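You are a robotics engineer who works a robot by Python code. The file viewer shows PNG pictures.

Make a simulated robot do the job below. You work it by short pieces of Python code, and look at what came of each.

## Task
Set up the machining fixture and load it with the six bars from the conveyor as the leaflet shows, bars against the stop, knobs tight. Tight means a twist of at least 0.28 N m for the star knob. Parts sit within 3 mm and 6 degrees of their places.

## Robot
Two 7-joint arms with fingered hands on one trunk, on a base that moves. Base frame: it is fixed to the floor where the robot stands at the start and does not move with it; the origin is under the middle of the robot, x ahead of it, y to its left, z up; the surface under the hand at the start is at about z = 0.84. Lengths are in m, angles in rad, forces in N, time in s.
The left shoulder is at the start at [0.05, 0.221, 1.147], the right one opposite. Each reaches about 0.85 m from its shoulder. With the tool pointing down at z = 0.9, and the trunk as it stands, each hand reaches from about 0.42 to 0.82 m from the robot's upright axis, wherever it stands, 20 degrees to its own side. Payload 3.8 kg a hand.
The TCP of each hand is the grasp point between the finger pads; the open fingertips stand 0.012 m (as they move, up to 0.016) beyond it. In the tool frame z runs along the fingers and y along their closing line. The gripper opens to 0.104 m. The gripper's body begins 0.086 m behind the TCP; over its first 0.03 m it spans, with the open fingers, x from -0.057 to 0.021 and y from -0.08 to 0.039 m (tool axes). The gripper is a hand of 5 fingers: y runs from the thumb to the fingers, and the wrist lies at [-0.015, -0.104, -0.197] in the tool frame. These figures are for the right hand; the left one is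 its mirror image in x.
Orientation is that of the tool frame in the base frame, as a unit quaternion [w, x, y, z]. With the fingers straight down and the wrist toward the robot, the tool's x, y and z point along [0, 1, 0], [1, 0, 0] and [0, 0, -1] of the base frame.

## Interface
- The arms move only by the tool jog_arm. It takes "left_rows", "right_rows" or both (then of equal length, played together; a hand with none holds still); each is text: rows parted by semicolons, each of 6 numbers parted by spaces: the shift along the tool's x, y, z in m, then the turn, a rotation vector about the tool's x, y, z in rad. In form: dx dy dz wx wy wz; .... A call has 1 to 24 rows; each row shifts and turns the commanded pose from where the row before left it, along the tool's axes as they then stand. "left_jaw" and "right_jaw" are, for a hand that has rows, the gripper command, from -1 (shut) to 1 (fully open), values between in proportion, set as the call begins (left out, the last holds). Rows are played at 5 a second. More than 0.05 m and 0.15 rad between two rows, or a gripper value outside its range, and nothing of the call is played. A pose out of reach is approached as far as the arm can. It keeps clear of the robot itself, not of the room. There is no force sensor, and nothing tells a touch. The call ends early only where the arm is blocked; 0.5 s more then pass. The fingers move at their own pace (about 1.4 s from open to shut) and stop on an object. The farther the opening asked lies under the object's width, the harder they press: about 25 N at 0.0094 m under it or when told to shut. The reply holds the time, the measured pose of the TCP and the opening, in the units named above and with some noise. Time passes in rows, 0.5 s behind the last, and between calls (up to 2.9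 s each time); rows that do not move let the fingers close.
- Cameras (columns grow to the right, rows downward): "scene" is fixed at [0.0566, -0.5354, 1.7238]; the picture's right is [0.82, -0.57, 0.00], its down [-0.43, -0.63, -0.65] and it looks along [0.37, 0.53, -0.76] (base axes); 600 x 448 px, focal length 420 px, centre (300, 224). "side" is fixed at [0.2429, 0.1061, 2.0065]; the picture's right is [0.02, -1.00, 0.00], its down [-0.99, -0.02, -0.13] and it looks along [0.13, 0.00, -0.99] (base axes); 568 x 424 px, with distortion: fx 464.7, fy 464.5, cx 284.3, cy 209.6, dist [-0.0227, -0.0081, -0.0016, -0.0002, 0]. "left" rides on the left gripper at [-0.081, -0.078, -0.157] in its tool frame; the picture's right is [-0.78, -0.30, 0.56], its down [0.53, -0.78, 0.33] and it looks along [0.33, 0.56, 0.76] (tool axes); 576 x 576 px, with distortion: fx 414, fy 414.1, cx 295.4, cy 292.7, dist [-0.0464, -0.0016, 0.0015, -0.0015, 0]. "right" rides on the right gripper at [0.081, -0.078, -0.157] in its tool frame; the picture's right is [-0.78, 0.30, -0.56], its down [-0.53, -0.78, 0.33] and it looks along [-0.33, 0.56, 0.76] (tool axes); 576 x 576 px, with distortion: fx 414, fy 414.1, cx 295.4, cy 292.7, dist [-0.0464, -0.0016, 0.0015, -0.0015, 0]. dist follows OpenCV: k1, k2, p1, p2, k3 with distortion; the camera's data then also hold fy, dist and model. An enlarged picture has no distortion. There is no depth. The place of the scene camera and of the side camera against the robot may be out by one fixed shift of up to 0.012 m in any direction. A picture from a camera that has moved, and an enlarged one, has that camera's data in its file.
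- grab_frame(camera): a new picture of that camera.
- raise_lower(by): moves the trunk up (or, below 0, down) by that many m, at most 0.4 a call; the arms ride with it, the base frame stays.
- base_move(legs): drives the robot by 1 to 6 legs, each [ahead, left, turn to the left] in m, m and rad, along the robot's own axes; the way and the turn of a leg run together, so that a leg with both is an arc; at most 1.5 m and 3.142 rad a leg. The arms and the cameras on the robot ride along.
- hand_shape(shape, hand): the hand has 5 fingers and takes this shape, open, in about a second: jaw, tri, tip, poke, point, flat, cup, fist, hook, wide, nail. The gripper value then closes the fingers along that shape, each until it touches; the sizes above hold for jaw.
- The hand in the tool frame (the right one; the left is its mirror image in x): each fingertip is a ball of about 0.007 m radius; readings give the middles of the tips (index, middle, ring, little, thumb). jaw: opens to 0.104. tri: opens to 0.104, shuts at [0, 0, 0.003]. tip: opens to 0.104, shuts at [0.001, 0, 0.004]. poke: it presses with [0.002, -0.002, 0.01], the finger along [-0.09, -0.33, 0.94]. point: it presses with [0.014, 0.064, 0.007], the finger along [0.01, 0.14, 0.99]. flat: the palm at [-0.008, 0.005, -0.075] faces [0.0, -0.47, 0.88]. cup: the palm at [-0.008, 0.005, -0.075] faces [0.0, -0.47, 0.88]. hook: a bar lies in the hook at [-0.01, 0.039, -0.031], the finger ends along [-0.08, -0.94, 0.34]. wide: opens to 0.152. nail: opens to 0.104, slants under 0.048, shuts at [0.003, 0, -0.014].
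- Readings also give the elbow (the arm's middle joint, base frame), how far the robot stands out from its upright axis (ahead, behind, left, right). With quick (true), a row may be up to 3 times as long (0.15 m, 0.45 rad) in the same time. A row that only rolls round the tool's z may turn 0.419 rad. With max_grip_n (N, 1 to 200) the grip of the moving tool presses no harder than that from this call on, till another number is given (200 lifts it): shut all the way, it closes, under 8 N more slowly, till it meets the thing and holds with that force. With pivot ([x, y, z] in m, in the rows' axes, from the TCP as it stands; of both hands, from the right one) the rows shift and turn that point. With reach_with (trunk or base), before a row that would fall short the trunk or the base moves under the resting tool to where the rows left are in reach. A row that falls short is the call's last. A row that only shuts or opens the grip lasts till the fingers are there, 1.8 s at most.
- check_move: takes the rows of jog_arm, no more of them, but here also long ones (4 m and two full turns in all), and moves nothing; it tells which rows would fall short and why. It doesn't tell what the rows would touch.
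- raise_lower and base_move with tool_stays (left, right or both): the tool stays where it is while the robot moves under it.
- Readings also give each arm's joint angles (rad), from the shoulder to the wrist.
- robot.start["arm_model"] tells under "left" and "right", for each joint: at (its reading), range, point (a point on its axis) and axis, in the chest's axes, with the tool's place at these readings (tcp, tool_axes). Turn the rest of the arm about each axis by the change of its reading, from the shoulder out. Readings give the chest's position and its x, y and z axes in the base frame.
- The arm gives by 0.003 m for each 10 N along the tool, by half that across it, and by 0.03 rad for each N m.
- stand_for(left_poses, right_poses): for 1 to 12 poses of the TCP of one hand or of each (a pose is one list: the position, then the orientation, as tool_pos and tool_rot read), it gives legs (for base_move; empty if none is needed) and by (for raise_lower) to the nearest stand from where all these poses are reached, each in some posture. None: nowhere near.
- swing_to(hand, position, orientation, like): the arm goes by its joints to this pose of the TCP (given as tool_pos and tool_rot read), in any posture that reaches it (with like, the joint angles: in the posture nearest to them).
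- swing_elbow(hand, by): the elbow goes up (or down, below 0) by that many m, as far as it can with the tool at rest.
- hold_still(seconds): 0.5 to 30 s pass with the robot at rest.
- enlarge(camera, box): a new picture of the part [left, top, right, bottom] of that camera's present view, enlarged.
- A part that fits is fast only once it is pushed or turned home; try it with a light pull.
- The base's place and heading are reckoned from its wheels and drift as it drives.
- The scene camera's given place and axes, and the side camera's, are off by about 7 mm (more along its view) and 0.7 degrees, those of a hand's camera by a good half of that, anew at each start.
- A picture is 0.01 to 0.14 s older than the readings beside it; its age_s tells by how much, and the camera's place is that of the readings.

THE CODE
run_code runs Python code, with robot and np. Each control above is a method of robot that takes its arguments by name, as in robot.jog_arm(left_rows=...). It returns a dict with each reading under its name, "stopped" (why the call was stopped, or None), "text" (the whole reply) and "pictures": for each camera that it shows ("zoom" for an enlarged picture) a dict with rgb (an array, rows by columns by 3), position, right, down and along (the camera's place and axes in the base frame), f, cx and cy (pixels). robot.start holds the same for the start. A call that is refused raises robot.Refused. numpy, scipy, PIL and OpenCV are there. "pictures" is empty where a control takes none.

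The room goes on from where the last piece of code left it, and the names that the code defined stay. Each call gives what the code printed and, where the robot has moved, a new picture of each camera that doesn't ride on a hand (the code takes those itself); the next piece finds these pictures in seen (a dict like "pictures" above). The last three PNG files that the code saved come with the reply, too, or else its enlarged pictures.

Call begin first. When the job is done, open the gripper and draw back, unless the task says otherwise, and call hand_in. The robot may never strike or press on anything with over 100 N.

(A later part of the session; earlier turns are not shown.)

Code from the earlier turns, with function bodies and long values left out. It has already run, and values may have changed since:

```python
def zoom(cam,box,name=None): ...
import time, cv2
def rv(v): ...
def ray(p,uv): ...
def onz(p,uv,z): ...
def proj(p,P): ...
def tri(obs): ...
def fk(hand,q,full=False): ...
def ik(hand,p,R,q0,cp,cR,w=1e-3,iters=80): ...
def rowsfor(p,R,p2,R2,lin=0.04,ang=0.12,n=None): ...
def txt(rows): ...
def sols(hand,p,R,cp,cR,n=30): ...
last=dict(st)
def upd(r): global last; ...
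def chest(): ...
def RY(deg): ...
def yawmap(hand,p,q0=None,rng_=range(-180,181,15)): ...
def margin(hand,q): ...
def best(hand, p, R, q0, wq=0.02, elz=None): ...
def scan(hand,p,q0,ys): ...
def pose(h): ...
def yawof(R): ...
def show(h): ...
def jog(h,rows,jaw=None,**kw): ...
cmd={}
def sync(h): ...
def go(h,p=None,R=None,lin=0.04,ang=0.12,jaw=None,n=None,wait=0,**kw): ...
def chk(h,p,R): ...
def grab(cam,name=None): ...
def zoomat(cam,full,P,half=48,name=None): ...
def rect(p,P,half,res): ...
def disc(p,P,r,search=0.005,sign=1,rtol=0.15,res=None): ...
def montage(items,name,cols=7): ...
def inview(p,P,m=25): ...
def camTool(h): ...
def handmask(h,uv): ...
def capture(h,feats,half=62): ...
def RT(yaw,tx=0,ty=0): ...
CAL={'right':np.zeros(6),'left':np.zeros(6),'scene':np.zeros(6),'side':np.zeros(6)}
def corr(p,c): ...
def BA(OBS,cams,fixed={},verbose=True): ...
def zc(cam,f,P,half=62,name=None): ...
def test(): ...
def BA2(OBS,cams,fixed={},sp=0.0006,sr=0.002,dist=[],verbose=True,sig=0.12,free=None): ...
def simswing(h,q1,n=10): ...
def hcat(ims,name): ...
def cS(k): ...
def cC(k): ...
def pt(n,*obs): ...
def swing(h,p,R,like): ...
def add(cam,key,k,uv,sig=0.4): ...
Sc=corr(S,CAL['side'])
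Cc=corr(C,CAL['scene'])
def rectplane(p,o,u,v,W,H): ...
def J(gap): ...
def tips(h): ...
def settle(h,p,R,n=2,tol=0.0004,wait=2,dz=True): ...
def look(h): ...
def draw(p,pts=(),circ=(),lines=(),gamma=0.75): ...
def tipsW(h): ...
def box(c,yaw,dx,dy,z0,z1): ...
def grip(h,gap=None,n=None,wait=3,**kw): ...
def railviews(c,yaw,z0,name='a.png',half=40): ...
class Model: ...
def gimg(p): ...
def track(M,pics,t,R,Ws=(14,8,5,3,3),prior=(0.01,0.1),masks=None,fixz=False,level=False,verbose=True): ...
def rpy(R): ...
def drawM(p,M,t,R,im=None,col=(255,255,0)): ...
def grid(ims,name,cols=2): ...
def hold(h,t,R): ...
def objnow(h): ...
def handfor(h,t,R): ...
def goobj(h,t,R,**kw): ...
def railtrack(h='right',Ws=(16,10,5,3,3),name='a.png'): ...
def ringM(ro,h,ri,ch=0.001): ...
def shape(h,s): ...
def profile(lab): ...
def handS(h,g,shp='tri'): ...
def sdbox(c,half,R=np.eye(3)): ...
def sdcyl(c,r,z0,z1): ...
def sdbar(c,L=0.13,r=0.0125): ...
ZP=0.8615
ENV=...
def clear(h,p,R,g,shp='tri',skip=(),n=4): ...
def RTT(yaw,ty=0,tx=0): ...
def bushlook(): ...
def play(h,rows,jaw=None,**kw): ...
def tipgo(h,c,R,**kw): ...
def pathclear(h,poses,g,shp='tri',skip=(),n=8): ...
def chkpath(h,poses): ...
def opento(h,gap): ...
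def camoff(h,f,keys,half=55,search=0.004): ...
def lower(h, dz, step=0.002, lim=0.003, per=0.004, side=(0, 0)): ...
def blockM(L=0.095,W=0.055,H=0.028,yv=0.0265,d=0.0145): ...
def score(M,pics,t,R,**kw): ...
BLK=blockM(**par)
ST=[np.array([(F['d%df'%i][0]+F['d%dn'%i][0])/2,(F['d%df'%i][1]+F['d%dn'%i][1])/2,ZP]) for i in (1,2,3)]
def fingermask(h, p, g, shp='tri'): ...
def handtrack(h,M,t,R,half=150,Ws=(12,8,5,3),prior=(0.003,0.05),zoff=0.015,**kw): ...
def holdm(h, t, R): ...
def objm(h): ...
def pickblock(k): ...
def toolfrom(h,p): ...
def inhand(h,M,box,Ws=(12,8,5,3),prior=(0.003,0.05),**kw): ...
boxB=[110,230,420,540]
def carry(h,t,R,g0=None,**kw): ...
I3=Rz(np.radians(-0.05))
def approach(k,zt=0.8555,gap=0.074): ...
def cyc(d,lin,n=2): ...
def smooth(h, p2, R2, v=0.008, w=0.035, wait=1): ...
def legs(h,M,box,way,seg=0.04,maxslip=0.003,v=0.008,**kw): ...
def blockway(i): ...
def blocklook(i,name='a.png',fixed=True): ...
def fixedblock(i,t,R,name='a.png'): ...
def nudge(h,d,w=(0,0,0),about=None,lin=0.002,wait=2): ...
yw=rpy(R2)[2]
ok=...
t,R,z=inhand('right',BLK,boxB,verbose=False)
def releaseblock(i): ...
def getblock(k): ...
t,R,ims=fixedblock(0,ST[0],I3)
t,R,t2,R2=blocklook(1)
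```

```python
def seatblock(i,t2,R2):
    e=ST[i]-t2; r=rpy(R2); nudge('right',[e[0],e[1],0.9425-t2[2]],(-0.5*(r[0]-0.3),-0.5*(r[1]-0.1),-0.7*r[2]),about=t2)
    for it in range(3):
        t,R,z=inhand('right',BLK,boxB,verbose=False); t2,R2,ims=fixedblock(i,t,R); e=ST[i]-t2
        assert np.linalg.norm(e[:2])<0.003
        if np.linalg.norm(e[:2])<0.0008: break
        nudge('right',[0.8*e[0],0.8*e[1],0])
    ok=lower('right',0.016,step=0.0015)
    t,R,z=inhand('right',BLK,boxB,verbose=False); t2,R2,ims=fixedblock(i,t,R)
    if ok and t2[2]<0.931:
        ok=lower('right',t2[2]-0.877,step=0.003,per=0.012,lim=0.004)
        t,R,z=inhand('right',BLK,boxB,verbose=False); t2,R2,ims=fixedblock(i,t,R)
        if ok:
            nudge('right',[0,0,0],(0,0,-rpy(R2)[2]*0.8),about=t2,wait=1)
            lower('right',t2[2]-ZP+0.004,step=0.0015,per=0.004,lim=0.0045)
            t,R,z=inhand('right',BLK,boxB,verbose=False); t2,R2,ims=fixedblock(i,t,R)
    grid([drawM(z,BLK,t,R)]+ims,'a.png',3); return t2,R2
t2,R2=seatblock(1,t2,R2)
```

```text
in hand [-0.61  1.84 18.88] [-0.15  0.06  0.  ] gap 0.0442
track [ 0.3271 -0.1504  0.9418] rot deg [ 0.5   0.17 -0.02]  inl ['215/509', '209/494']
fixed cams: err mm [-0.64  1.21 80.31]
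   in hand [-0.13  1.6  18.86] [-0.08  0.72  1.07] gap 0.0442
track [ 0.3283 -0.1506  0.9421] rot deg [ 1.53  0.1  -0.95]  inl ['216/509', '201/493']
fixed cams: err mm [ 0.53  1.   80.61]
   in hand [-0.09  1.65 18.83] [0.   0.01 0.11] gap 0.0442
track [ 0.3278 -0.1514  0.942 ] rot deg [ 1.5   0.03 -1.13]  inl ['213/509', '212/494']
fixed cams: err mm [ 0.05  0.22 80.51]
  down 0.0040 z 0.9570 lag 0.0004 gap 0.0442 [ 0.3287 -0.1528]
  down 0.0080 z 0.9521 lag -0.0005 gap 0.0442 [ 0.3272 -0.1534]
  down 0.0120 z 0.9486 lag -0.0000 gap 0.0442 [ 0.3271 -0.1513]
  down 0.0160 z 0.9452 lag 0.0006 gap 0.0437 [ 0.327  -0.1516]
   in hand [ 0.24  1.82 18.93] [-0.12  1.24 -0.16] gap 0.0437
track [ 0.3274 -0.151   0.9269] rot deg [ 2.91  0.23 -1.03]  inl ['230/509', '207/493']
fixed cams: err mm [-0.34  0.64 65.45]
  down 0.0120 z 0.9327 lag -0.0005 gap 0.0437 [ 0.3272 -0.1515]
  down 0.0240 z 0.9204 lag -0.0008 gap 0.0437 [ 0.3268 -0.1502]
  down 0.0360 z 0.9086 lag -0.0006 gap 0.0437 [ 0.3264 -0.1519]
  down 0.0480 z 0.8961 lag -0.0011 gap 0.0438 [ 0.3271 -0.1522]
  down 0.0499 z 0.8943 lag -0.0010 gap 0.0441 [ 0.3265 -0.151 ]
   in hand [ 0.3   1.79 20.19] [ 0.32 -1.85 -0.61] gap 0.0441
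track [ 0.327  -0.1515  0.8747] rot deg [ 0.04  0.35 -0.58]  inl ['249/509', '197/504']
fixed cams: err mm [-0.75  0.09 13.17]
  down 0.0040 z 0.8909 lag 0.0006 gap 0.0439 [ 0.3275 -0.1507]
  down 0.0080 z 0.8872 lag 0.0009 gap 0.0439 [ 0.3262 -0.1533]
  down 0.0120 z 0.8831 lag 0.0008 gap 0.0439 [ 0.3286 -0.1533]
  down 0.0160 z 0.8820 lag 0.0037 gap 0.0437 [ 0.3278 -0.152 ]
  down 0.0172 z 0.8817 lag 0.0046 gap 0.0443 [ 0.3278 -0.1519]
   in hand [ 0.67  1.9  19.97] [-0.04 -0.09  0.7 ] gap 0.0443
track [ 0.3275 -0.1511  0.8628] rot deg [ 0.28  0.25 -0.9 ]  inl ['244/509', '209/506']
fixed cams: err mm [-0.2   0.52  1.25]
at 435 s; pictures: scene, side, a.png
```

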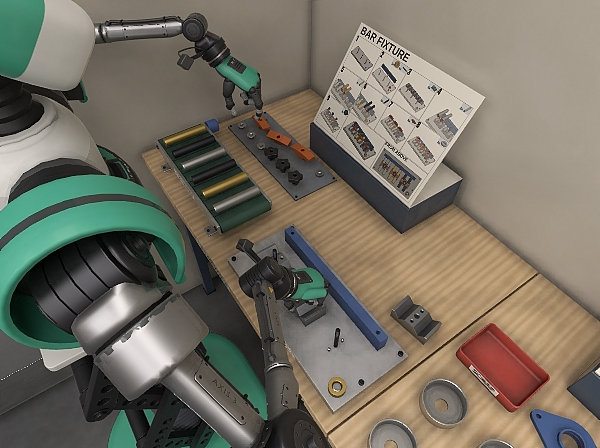

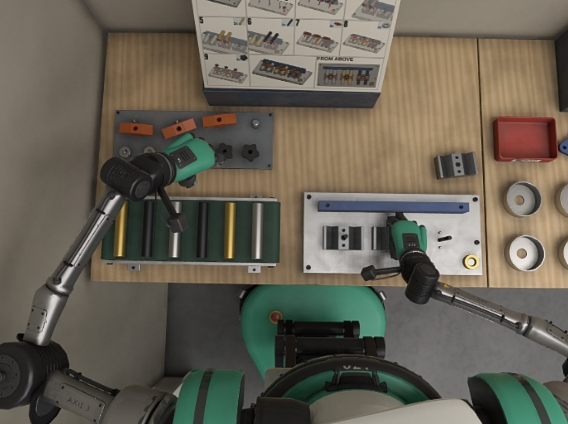

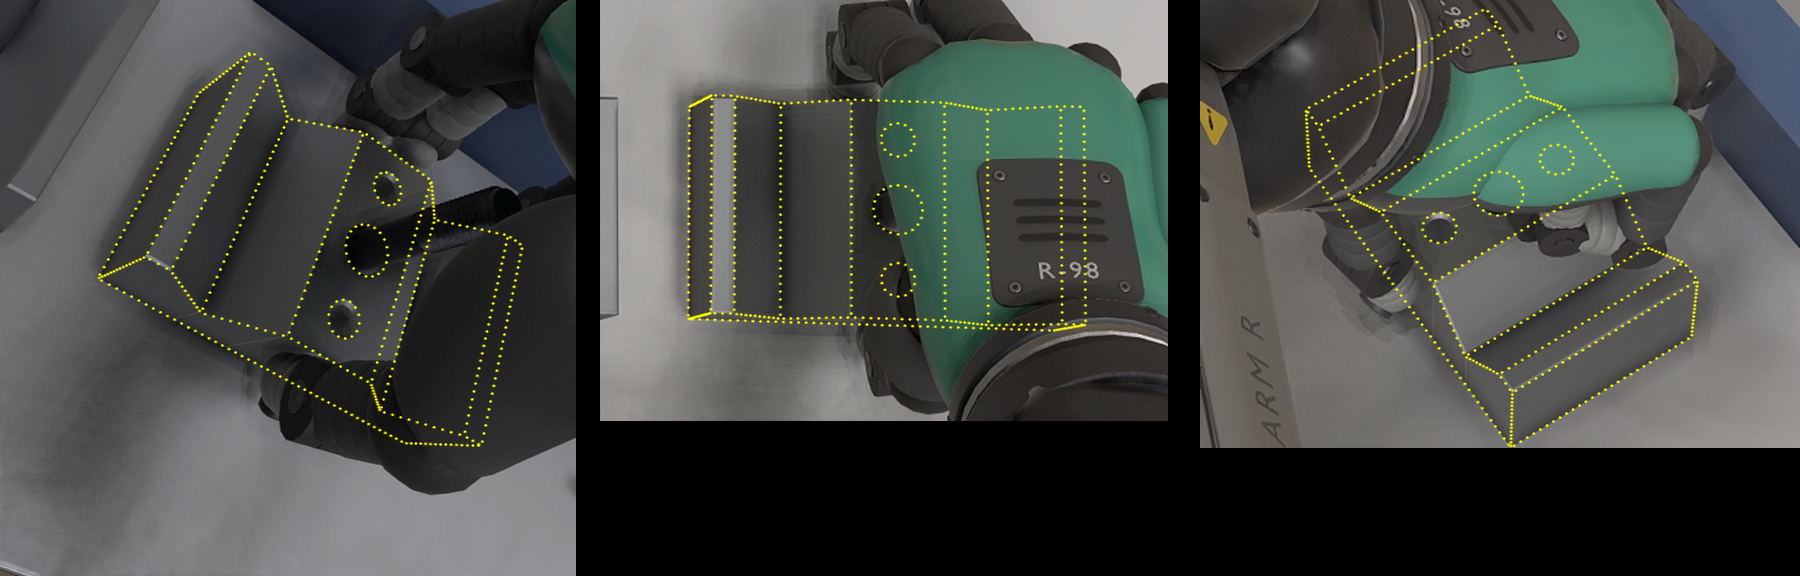

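```python
releaseblock(1)
go('right',(0.42,-0.22,1.0),RY(5),lin=0.03)
getblock('b3')
print(chkpath('right',[handfor('right',t,R) for t,R in blockway(2)]+[handfor('right',ST[2]+[-0.003,0,0.095],I3),handfor('right',ST[2],I3)]))
q,e,el=best('right',*handfor('right',ST[2]+[0,0,0.09],I3),np.array(last['right_joint angles'])); print(q,e,margin('right',q))
```

```text
right tri gap 0.0638 [[0.0092, 0.0387, 0.0036], [-0.008, 0.0395, 0.0037], [-0.0247, -0.0072, -0.0549], [-0.036, -0.0078, -0.0619], [0.0008, -0.0396, 0.0034]]
track [ 0.5189 -0.3216  0.8404] rot deg [-0.    0.    7.31]  inl ['398/415']
seen off [ 0.0017 -0.0005  0.    ]
right [ 0.5181 -0.3199  0.8564] yaw 7.13 tilt -0.26 0.23 gap 0.0731 q [ 0.64  0.95 -1.11  1.39  0.78 -0.56  0.52] t 448.0
right tri gap 0.0457 [[0.008, 0.0323, 0.005], [-0.0091, 0.0328, 0.0046], [-0.0246, -0.0056, -0.0648], [-0.0366, -0.0059, -0.0701], [0.0, -0.0322, 0.0026]]
   in hand [-1.85  0.53 15.8 ] [0.   0.   0.02] gap 0.0457
   in hand [-1.84  0.41 16.84] [-0.06  0.12  0.31] gap 0.0448
right tri gap 0.0448 [[0.008, 0.0323, 0.005], [-0.0096, 0.0319, 0.0044], [-0.0244, -0.0046, -0.0648], [-0.0366, -0.0059, -0.0701], [0.0, -0.0322, 0.0026]]
every row is in reach
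[ 0.5399  1.5358 -1.2311  2.3955  0.3041 -0.8858  1.3566] 6.711526382778672e-05 [1.6918 1.0298 1.3345 0.1178 2.5582 1.1213 1.6454]
at 453 s; pictures: scene, side, a.png
```

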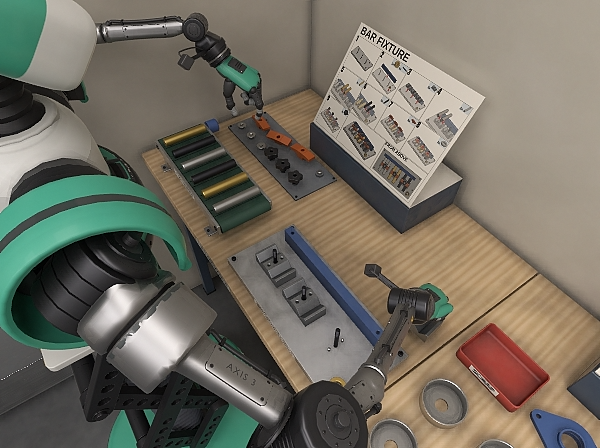

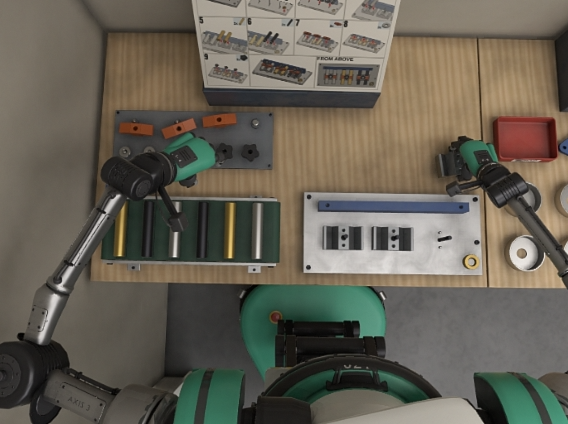

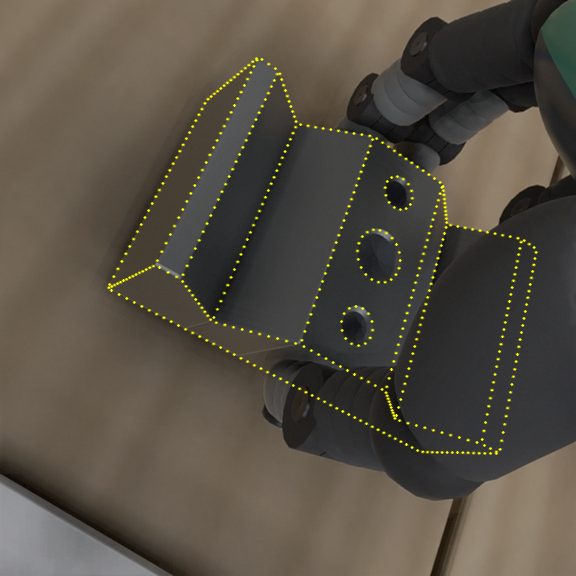

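```python
legs('right',BLK,boxB,blockway(2)); play('right',[np.zeros(6)]*2); show('right')
t,R,t2,R2=blocklook(2)
```

```text
in hand [-1.99  0.38 16.89] [-0.01  0.03 -0.35] gap 0.0448
   in hand [-1.97  0.33 16.89] [ 0.03  0.09 -0.03] gap 0.0444
   in hand [-2.07  0.39 17.08] [ 0.02 -0.01 -0.01] gap 0.0444
   in hand [-2.15  0.7  17.45] [-0.31  0.08 -0.07] gap 0.0444
   in hand [-2.07  0.66 17.52] [-0.01  0.18  0.04] gap 0.0444
   in hand [-1.96  0.36 17.3 ] [0.26 0.01 0.02] gap 0.0444
   in hand [-2.04  0.63 17.65] [-0.27  0.08 -0.07] gap 0.0444
   in hand [-2.    0.61 17.7 ] [-0.    0.06  0.04] gap 0.0444
   in hand [-1.97  0.62 17.65] [-0.04  0.06 -0.06] gap 0.0444
right [ 0.3257 -0.2699  0.9724] yaw -0.49 tilt -0.97 0.81 gap 0.0444 q [ 0.3   1.52 -0.98  2.4   0.33 -0.92  1.33] t 467.8
   in hand [-1.99  0.62 17.65] [ 0.02 -0.06 -0.  ] gap 0.0444
    d3f [3.3  0.16] score 0.14
    d3n [ 0.04 -0.04] score 0.63
hand cam: err mm [-1.53  0.09 91.98] [-0.18  0.22 -0.26]
track [ 0.3259 -0.2711  0.9543] rot deg [-0.36  0.14 -0.05]  inl ['260/509', '159/462']
fixed cams: err mm [-1.8   0.53 92.78]
at 468 s; pictures: scene, side, a.png
```

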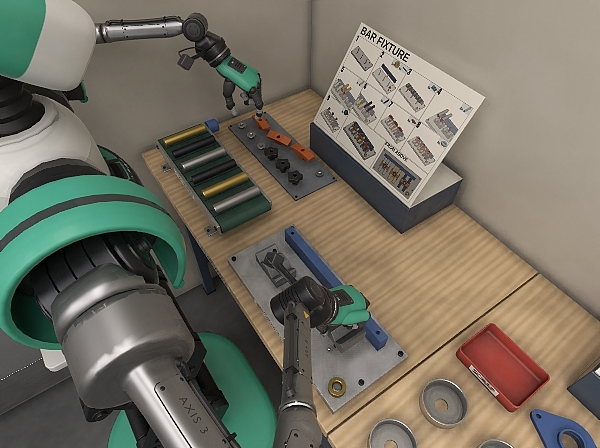

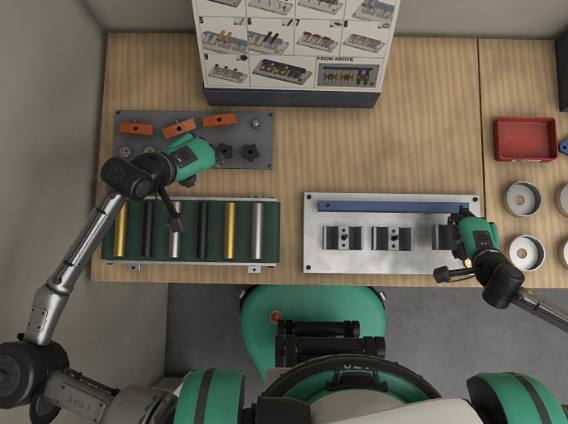

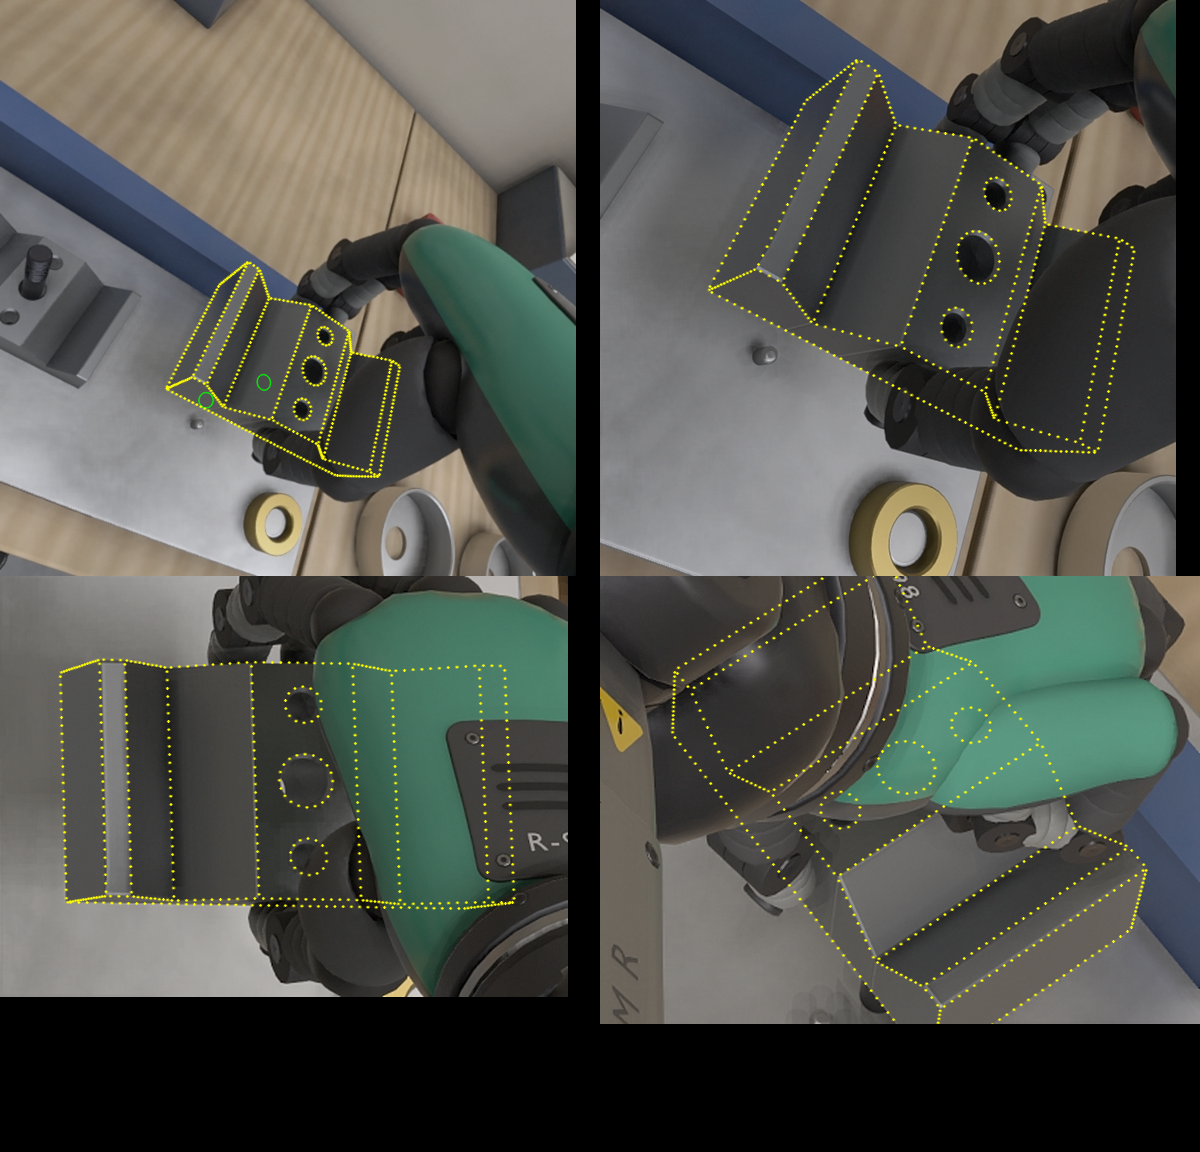

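```python
t2,R2=seatblock(2,t2,R2)
```

```text
in hand [-1.96  0.69 17.68] [-0.11  0.09 -0.06] gap 0.0444
track [ 0.3277 -0.2714  0.9414] rot deg [0.33 0.06 0.01]  inl ['230/446', '154/464']
fixed cams: err mm [-0.01  0.22 79.93]
  down 0.0040 z 0.9556 lag 0.0001 gap 0.0444 [ 0.3275 -0.2687]
  down 0.0080 z 0.9522 lag 0.0007 gap 0.0445 [ 0.3281 -0.2698]
  down 0.0120 z 0.9471 lag -0.0004 gap 0.0447 [ 0.3273 -0.27  ]
  down 0.0160 z 0.9423 lag -0.0012 gap 0.0442 [ 0.3288 -0.2707]
   in hand [-1.36  0.78 17.77] [ 0.1   0.63 -0.26] gap 0.0442
track [ 0.3277 -0.2712  0.9261] rot deg [0.83 0.19 0.1 ]  inl ['250/509', '156/466']
fixed cams: err mm [-0.    0.42 64.59]
  down 0.0120 z 0.9314 lag 0.0011 gap 0.0442 [ 0.3278 -0.2711]
  down 0.0240 z 0.9185 lag 0.0002 gap 0.0441 [ 0.3284 -0.2711]
  down 0.0360 z 0.9075 lag 0.0012 gap 0.0436 [ 0.3284 -0.2698]
  down 0.0480 z 0.8967 lag 0.0024 gap 0.0436 [ 0.3277 -0.2698]
  down 0.0491 z 0.8948 lag 0.0016 gap 0.0436 [ 0.328  -0.2698]
   in hand [-1.1   0.6  18.91] [0.15 0.68 0.46] gap 0.0436
track [ 0.3269 -0.2706  0.8759] rot deg [ 1.56  0.3  -0.39]  inl ['249/509', '159/474']
fixed cams: err mm [-0.84  0.95 14.37]
  down 0.0040 z 0.8915 lag 0.0006 gap 0.0437 [ 0.3285 -0.2695]
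  down 0.0080 z 0.8894 lag 0.0025 gap 0.0437 [ 0.3291 -0.2706]
  down 0.0120 z 0.8834 lag 0.0005 gap 0.0437 [ 0.3286 -0.2707]
  down 0.0160 z 0.8804 lag 0.0015 gap 0.0438 [ 0.3278 -0.2715]
  down 0.0184 z 0.8800 lag 0.0035 gap 0.0442 [ 0.3278 -0.2716]
   in hand [-1.27  0.93 18.85] [ 0.09 -1.33  0.03] gap 0.0442
track [ 0.3273 -0.2712  0.8627] rot deg [ 0.12  0.17 -0.01]  inl ['251/509', '160/478']
fixed cams: err mm [-0.35  0.38  1.19]
at 484 s; pictures: scene, side, a.png
```

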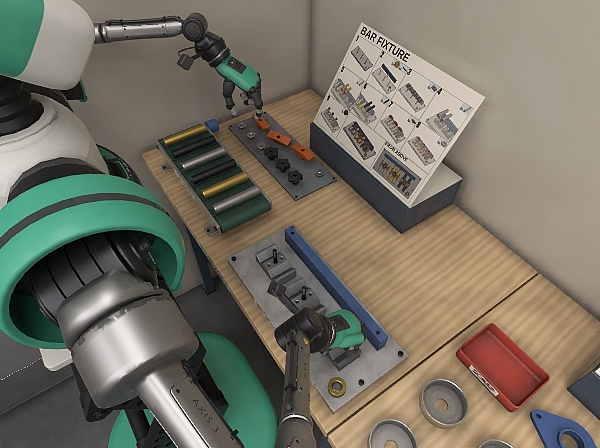

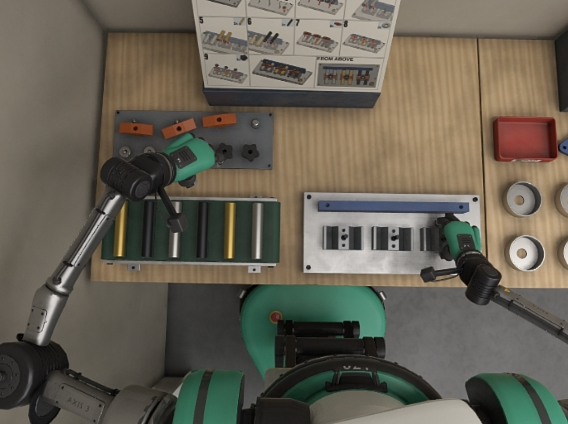

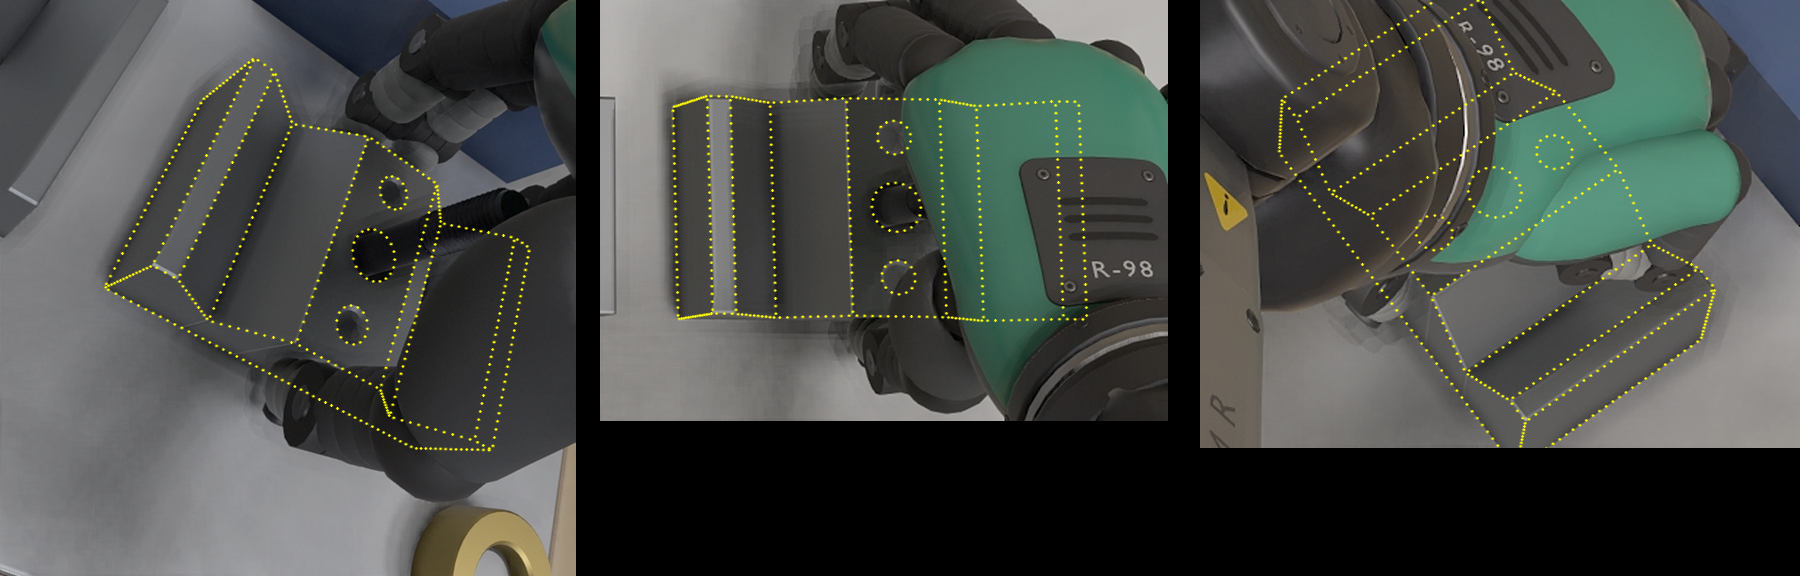

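```python
releaseblock(2)
go('right',(0.42,-0.35,1.02),RY(20),lin=0.03); go('right',(0.42,-0.52,1.08),RY(20))
go('left',(0.53,0.34,1.04),RY(-60),wait=2)
CV=[zc('side',Sc,(0.35,0.44,0.89),50),zc('side',Sc,(0.35,0.24,0.89),50),zc('scene',Cc,(0.35,0.44,0.89),50),zc('scene',Cc,(0.35,0.24,0.89),50)]
grid(CV,'a.png')
ims=[]
for i in range(3): t,R,im=fixedblock(i,ST[i],I3); ims+=im
grid(ims,'b.png')
```

```text
right tri gap 0.0659 [[0.0092, 0.0398, 0.0037], [-0.0092, 0.04, 0.0039], [-0.025, -0.0068, -0.0554], [-0.0364, -0.0087, -0.0619], [-0.0003, -0.0398, 0.0036]]
track [ 0.3277 -0.0314  0.863 ] rot deg [ 0.42  0.09 -0.09]  inl ['412/509', '449/509']
fixed cams: err mm [-0.21  0.23  1.47]
track [ 0.3276 -0.1511  0.8628] rot deg [ 0.32  0.12 -0.95]  inl ['447/509', '393/506']
fixed cams: err mm [-0.18  0.53  1.28]
track [ 0.3273 -0.2712  0.8627] rot deg [ 0.14  0.17 -0.  ]  inl ['378/462', '383/478']
fixed cams: err mm [-0.36  0.37  1.17]
at 494 s; pictures: scene, side, a.png, b.png
```

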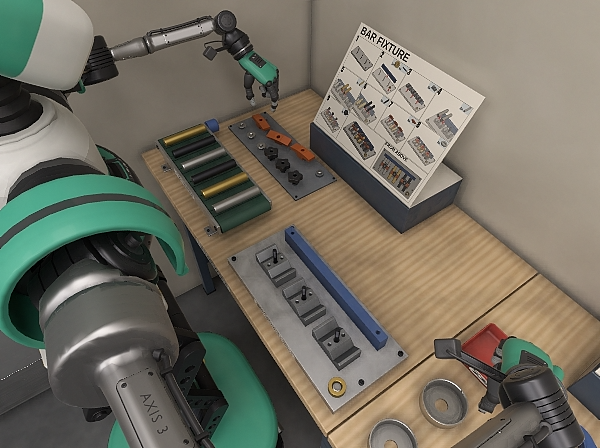

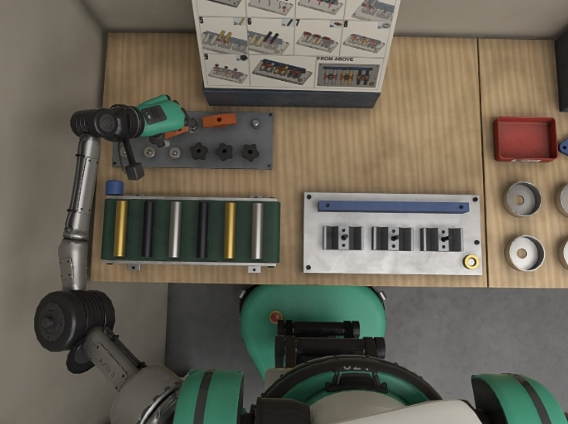

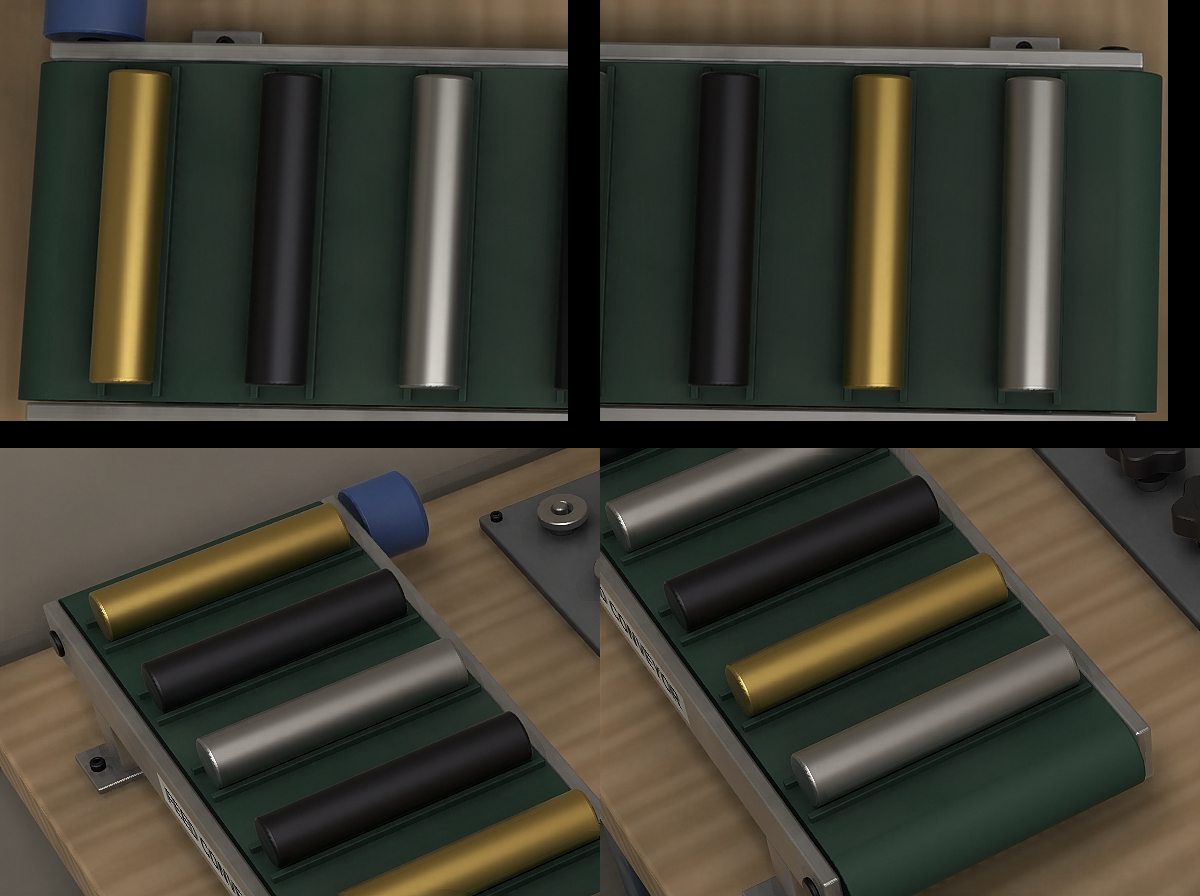

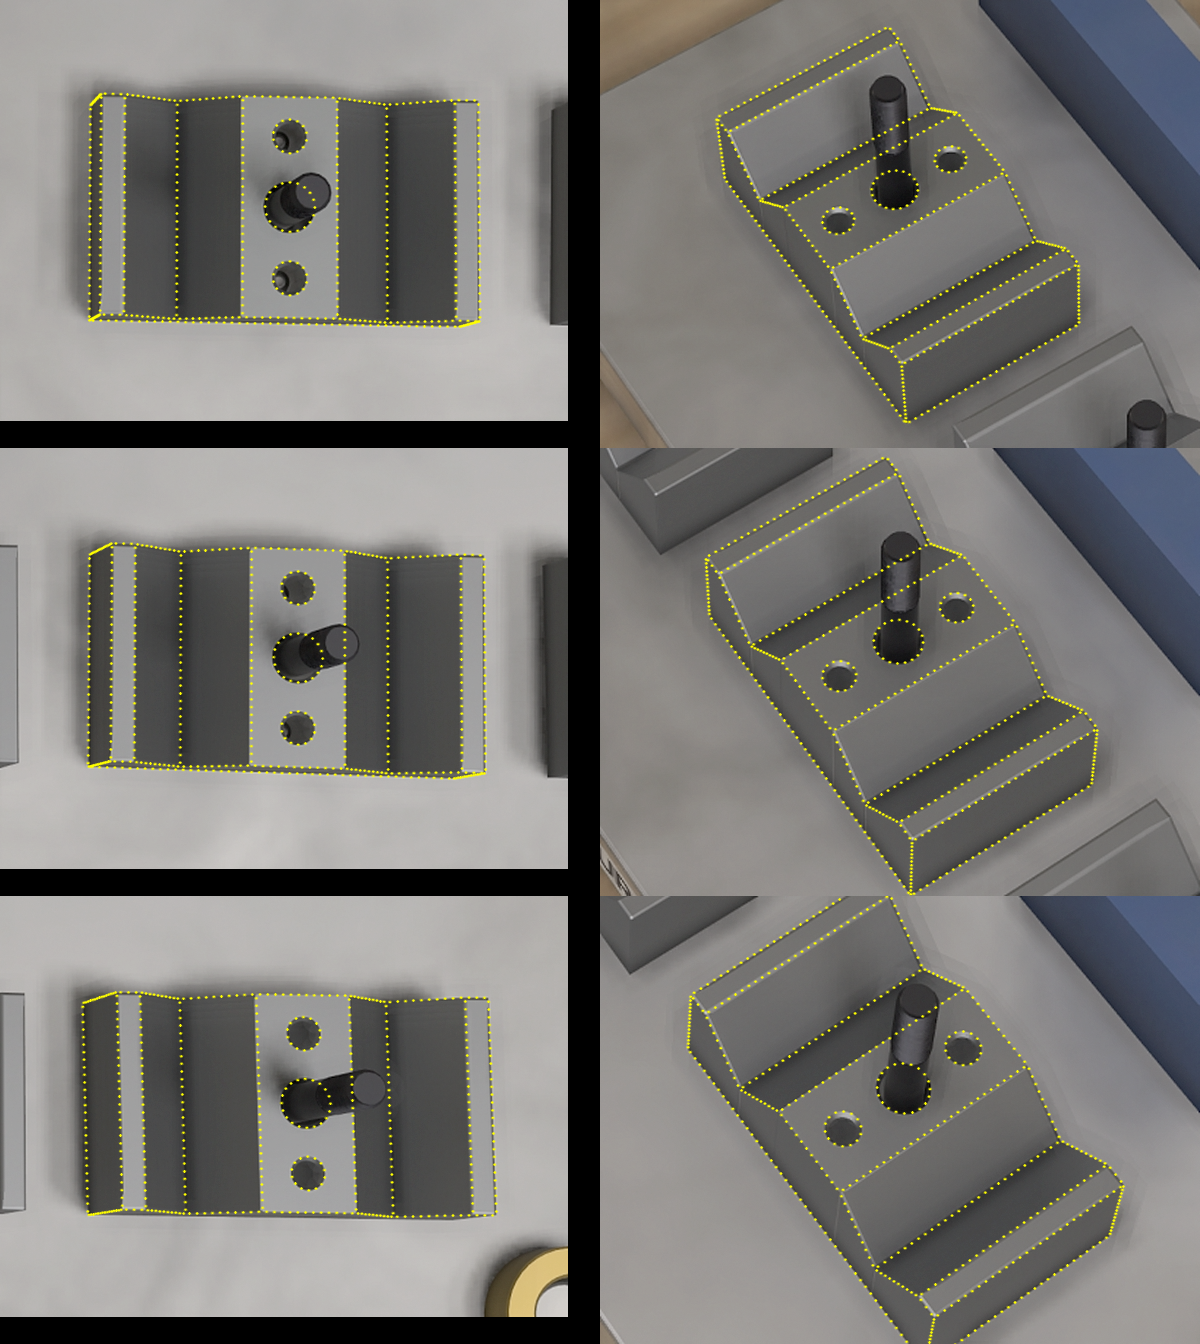

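```python
class Bar:
    def __init__(s,L=0.13,r=0.0125): s.L,s.r=L,r
    def vis(s,p,t,R):
        c=(np.asarray(p['position'])-t)@R; d=np.hypot(c[1],c[2]); a0=np.arctan2(c[2],c[1]); da=np.arccos(s.r/d); P=[];T=[]
        for sg in (1,-1):
            for x in np.arange(-s.L/2+0.003,s.L/2-0.002,0.002): P.append((x,s.r*np.cos(a0+sg*da),s.r*np.sin(a0+sg*da))); T.append((1,0,0))
        for e in (1,-1):
            facing=e*c[0]>s.L/2
            for a in np.linspace(-np.pi,np.pi,40,endpoint=False):
                if (abs(a)<da-0.1)!=facing: P.append((e*(s.L/2-0.0004),(s.r-0.0003)*np.cos(a0+a),(s.r-0.0003)*np.sin(a0+a))); T.append((0,-np.sin(a0+a),np.cos(a0+a)))
        s.P,s.T=np.array(P),np.array(T,float); return np.ones(len(P),bool)
n_=pt('brass near end',(CV[0],(121,383)),(CV[2],(102,616-448))); n6=pt('steel near end',(CV[1],(1029-600,389)),(CV[3],(805-600,781-448)))
print(onz(CV[0],[(139,71),(121,383)],n_[2]+0.005),onz(CV[1],[(1035-600,77),(1029-600,389)],n6[2]+0.005))
BAR=Bar(); BARS={}; ims=[draw(p) for p in CV]
for i,(ci,u) in enumerate([(0,130),(0,283),(0,437),(1,124),(1,280),(1,432)]):
    c=onz(CV[ci],(u,229),n6[2]); pics=[CV[ci],CV[ci+2]]
    t,R=track(BAR,pics,c,np.eye(3),Ws=(8,5,3,3),level=True); BARS[i+1]=t
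    for j in (ci,ci+2): drawM(CV[j],BAR,t,R,ims[j])
grid(ims,'a.png')
```

```text
brass near end [0.2744 0.4921 0.9249] [0.72 0.72]
steel near end [0.2742 0.1733 0.9235] [0.1 0.1]
[[0.4033 0.4912 0.9299]
 [0.2735 0.4906 0.9299]] [[0.4036 0.1735 0.9285]
 [0.2742 0.173  0.9285]]
track [0.3386 0.493  0.9234] rot deg [ 0.    0.   -0.08]  inl ['160/166', '163/166']
track [0.3388 0.4293 0.9229] rot deg [ 0.    0.   -0.42]  inl ['102/166', '158/166']
track [0.3384 0.3652 0.9237] rot deg [-0.   -0.   -0.03]  inl ['153/166', '135/166']
track [0.3387 0.3016 0.9225] rot deg [ 0.    0.   -0.38]  inl ['104/166', '160/166']
track [0.3384 0.2377 0.9229] rot deg [-0.   -0.   -0.05]  inl ['158/166', '132/166']
track [0.3383 0.1738 0.9233] rot deg [ 0.    0.   -0.13]  inl ['159/166', '157/166']
at 494 s; pictures: a.png
```

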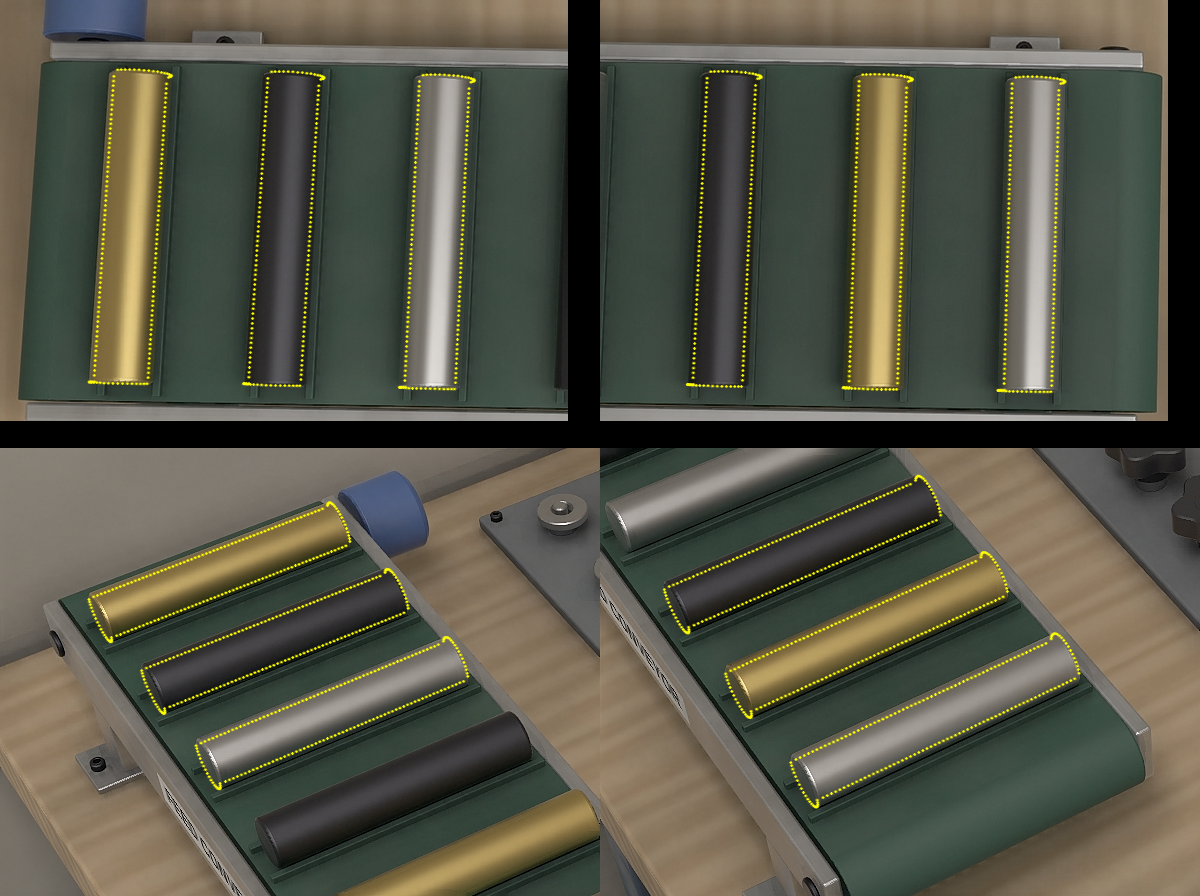

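```python
def drawM(p,M,t,R,im=None,col=(255,255,0)):
    if im is None: im=draw(p)
    m=M.vis(p,t,R)
    for u,v in proj(p,M.P[m]@R.T+t):
        if abs(u)<3000 and abs(v)<3000: cv2.circle(im,(int(u*16),int(v*16)),12,col,-1,cv2.LINE_AA,4)
    return im
ZB=0.8625; ZBAR=ZB+0.015+0.0177
ENV['conv']=sdbox((0.340,0.335,0.875),(0.08,0.205,0.0355))
for i,t in BARS.items(): t[2]=0.923; ENV['bar%d'%i]=sdbar(t)
SY=[-0.0314,-0.1512,-0.2713]
for i in range(3): ENV['b%d'%(i+1)]=sdbox((0.3276,SY[i],ZB+0.015),(0.028,0.048,0.015))
for h,y,jobs in [('right',90,[(6,0,1),(5,1,1),(4,2,1)]),('left',-90,[(3,0,-1),(1,1,-1),(2,2,-1)])]:
    for b,i,s in jobs:
        pg=BARS[b]+[-0.004,0,0.0037]; pp=np.array([0.3095,SY[i]+s*0.027,ZB+0.030+0.008+0.0037])
        print(h,b,clear(h,pg,RY(y),0.038,skip=('bar%d'%b,),n=3),chkpath(h,[(pg+[0,0,0.08],RY(y)),(pg,RY(y))]))
        print('    place',clear(h,pp,RY(y),0.034),chkpath(h,[(pp+[0,0,0.065],RY(y)),(pp,RY(y)),(pp+[-0.075,0,0.02],RY(y)),(pp+[-0.075,0,-0.006],RY(y))]))
for b in (1,2,3):
    pg=BARS[b]+[0,0,0.0037]; print('left +90',b,clear('left',pg,RY(90),0.038,skip=('bar%d'%b,),n=3),chkpath('left',[(pg+[0.05,0,0.1],RY(0)),(pg+[0,0,0.08],RY(90)),(pg,RY(90))]))
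```

```text
right 6 [(4.7, 'conv'), (7.2, 'bar5'), (65.0, 'bar4')] every row is in reach
    place [(0.7, 'b1'), (5.4, 'st1'), (31.2, 'plate'), (50.6, 'rail')] every row is in reach
right 5 [(4.7, 'conv'), (7.2, 'bar4'), (13.2, 'bar6')] every row is in reach
    place [(0.7, 'b2'), (5.2, 'st2'), (12.3, 'b1'), (30.9, 'st1')] every row is in reach
right 4 [(4.7, 'conv'), (7.0, 'bar3'), (13.3, 'bar5')] every row is in reach
    place [(0.7, 'b3'), (5.2, 'st3'), (12.5, 'b2'), (30.8, 'st2')] every row is in reach
left 3 [(4.7, 'conv'), (7.0, 'bar4'), (13.4, 'bar2')] every row is in reach
    place [(0.7, 'b1'), (5.3, 'st1'), (12.3, 'b2'), (30.8, 'st2')] every row is in reach
left 1 [(-54.0, 'wall'), (4.7, 'conv'), (7.1, 'bar2')] every row is in reach
    place [(0.7, 'b2'), (5.3, 'st2'), (12.5, 'b3'), (30.9, 'st3')] every row is in reach
left 2 [(4.7, 'conv'), (7.3, 'bar3'), (9.7, 'wall')] every row is in reach
    place [(0.7, 'b3'), (5.2, 'st3'), (19.8, 'bush'), (31.2, 'plate')] every row is in reach
left +90 1 [(4.7, 'conv'), (13.1, 'bar2'), (45.5, 'wall')] every row is in reach
left +90 2 [(4.7, 'conv'), (7.1, 'bar1'), (13.4, 'bar3')] every row is in reach
left +90 3 [(4.7, 'conv'), (7.3, 'bar2'), (13.0, 'bar4')] every row is in reach
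at 494 s; pictures: scene, side
```

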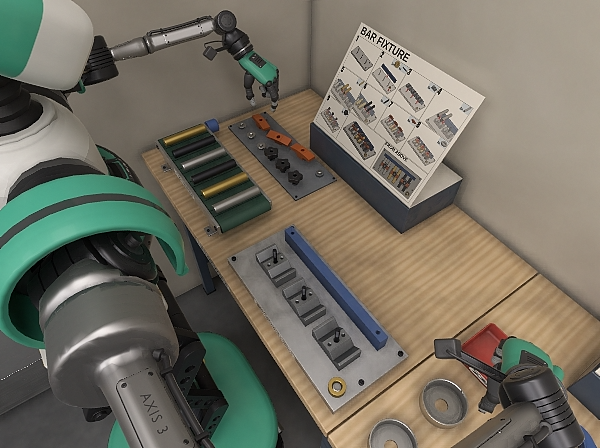

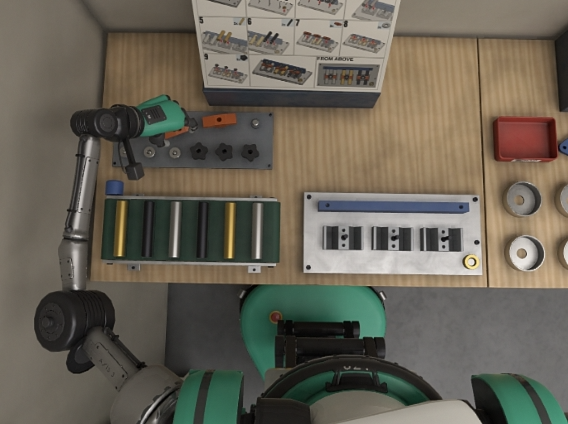

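```python
YAW={'right':90,'left':-90}
boxBar={'right':[20,200,400,580-4],'left':[176,200,556,576]}
boxBar={'right':[30,196,410,576],'left':[166,196,546,576]}
def getbar(h,b,yaw=None,roll=0,dx=-0.004,n=200):
    Rg=RY(YAW[h] if yaw is None else yaw); Rg=rv([np.radians(roll),0,0])@Rg; t0=BARS[b]; pg=t0+[dx,0,-0.0005]-Rg@[0,0,0.0037]
    go(h,pg+[0,0,0.10],Rg,jaw=J(0.039),max_grip_n=200); go(h,pg+[0,0,0.03],Rg,lin=0.02,wait=3); settle(h,pg+[0,0,0.03],Rg,n=1)
    z=corr(zoom(h,boxBar[h]),CAL[h])
    t,R=track(BAR,[z],t0,np.eye(3),level=True,fixz=True,Ws=(10,6,4,3),prior=(0.003,0.02),masks=[fingermask(h,z,0.039)]); d=t-t0; d[2]=0; print('seen off',d); i0=drawM(z,BAR,t,R)
    assert np.linalg.norm(d)<0.004
    go(h,cmd[h][0]-[0,0,0.03]+0.7*d,lin=0.007,wait=3); settle(h,pg+0.7*d,Rg,n=1); show(h)
    grip(h,n=n,wait=3); holdm(h,t,np.eye(3)); t,R,z0=inhand(h,BAR,boxBar[h],level=True,fixz=True,verbose=False,prior=(0.002,0.02)); i1=drawM(z0,BAR,t,R)
    go(h,cmd[h][0]+[0,0,0.007],lin=0.003,wait=2); t,R,z1=inhand(h,BAR,boxBar[h],verbose=False,prior=(0.002,0.02))
    upd(robot.hold_still(seconds=3)); t,R,z2=inhand(h,BAR,boxBar[h],prior=(0.002,0.02)); tips(h)
    hcat([i0,i1,drawM(z2,BAR,t,R)],'a.png'); ENV.pop('bar%d'%b,None)
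go('right',(0.42,-0.15,1.08),RY(60))
getbar('right',6)
```

```text
track [0.3392 0.1727 0.923 ] rot deg [-0.   -0.   -0.11]  inl ['104/106']
seen off [ 0.0008 -0.0011  0.    ]
right [0.3342 0.1731 0.9248] yaw 89.66 tilt 0.00 0.00 gap 0.0397 q [ 0.77  0.14 -1.32  1.48  1.02 -0.98 -0.41] t 503.7
right tri gap 0.0186 [[0.0085, 0.0164, 0.0032], [-0.008, 0.0166, 0.0032], [-0.0253, -0.0052, -0.0644], [-0.0366, -0.0045, -0.0698], [0.001, -0.017, 0.0029]]
   in hand [-3.95  0.28  1.2 ] [-0.   0.   0.2] gap 0.0186
   in hand [-3.95  0.65  2.56] [-0.    1.29 -0.12] gap 0.0182
track [0.3379 0.1723 0.928 ] rot deg [-0.    2.14  0.38]  inl ['71/75']
   in hand [-4.02  0.94  3.08] [-0.01  0.66 -0.37] gap 0.0182
right tri gap 0.0182 [[0.0085, 0.0164, 0.0032], [-0.0078, 0.0174, 0.0041], [-0.0253, -0.0052, -0.0644], [-0.0366, -0.0045, -0.0698], [0.001, -0.017, 0.0029]]
at 510 s; pictures: scene, side, a.png
```

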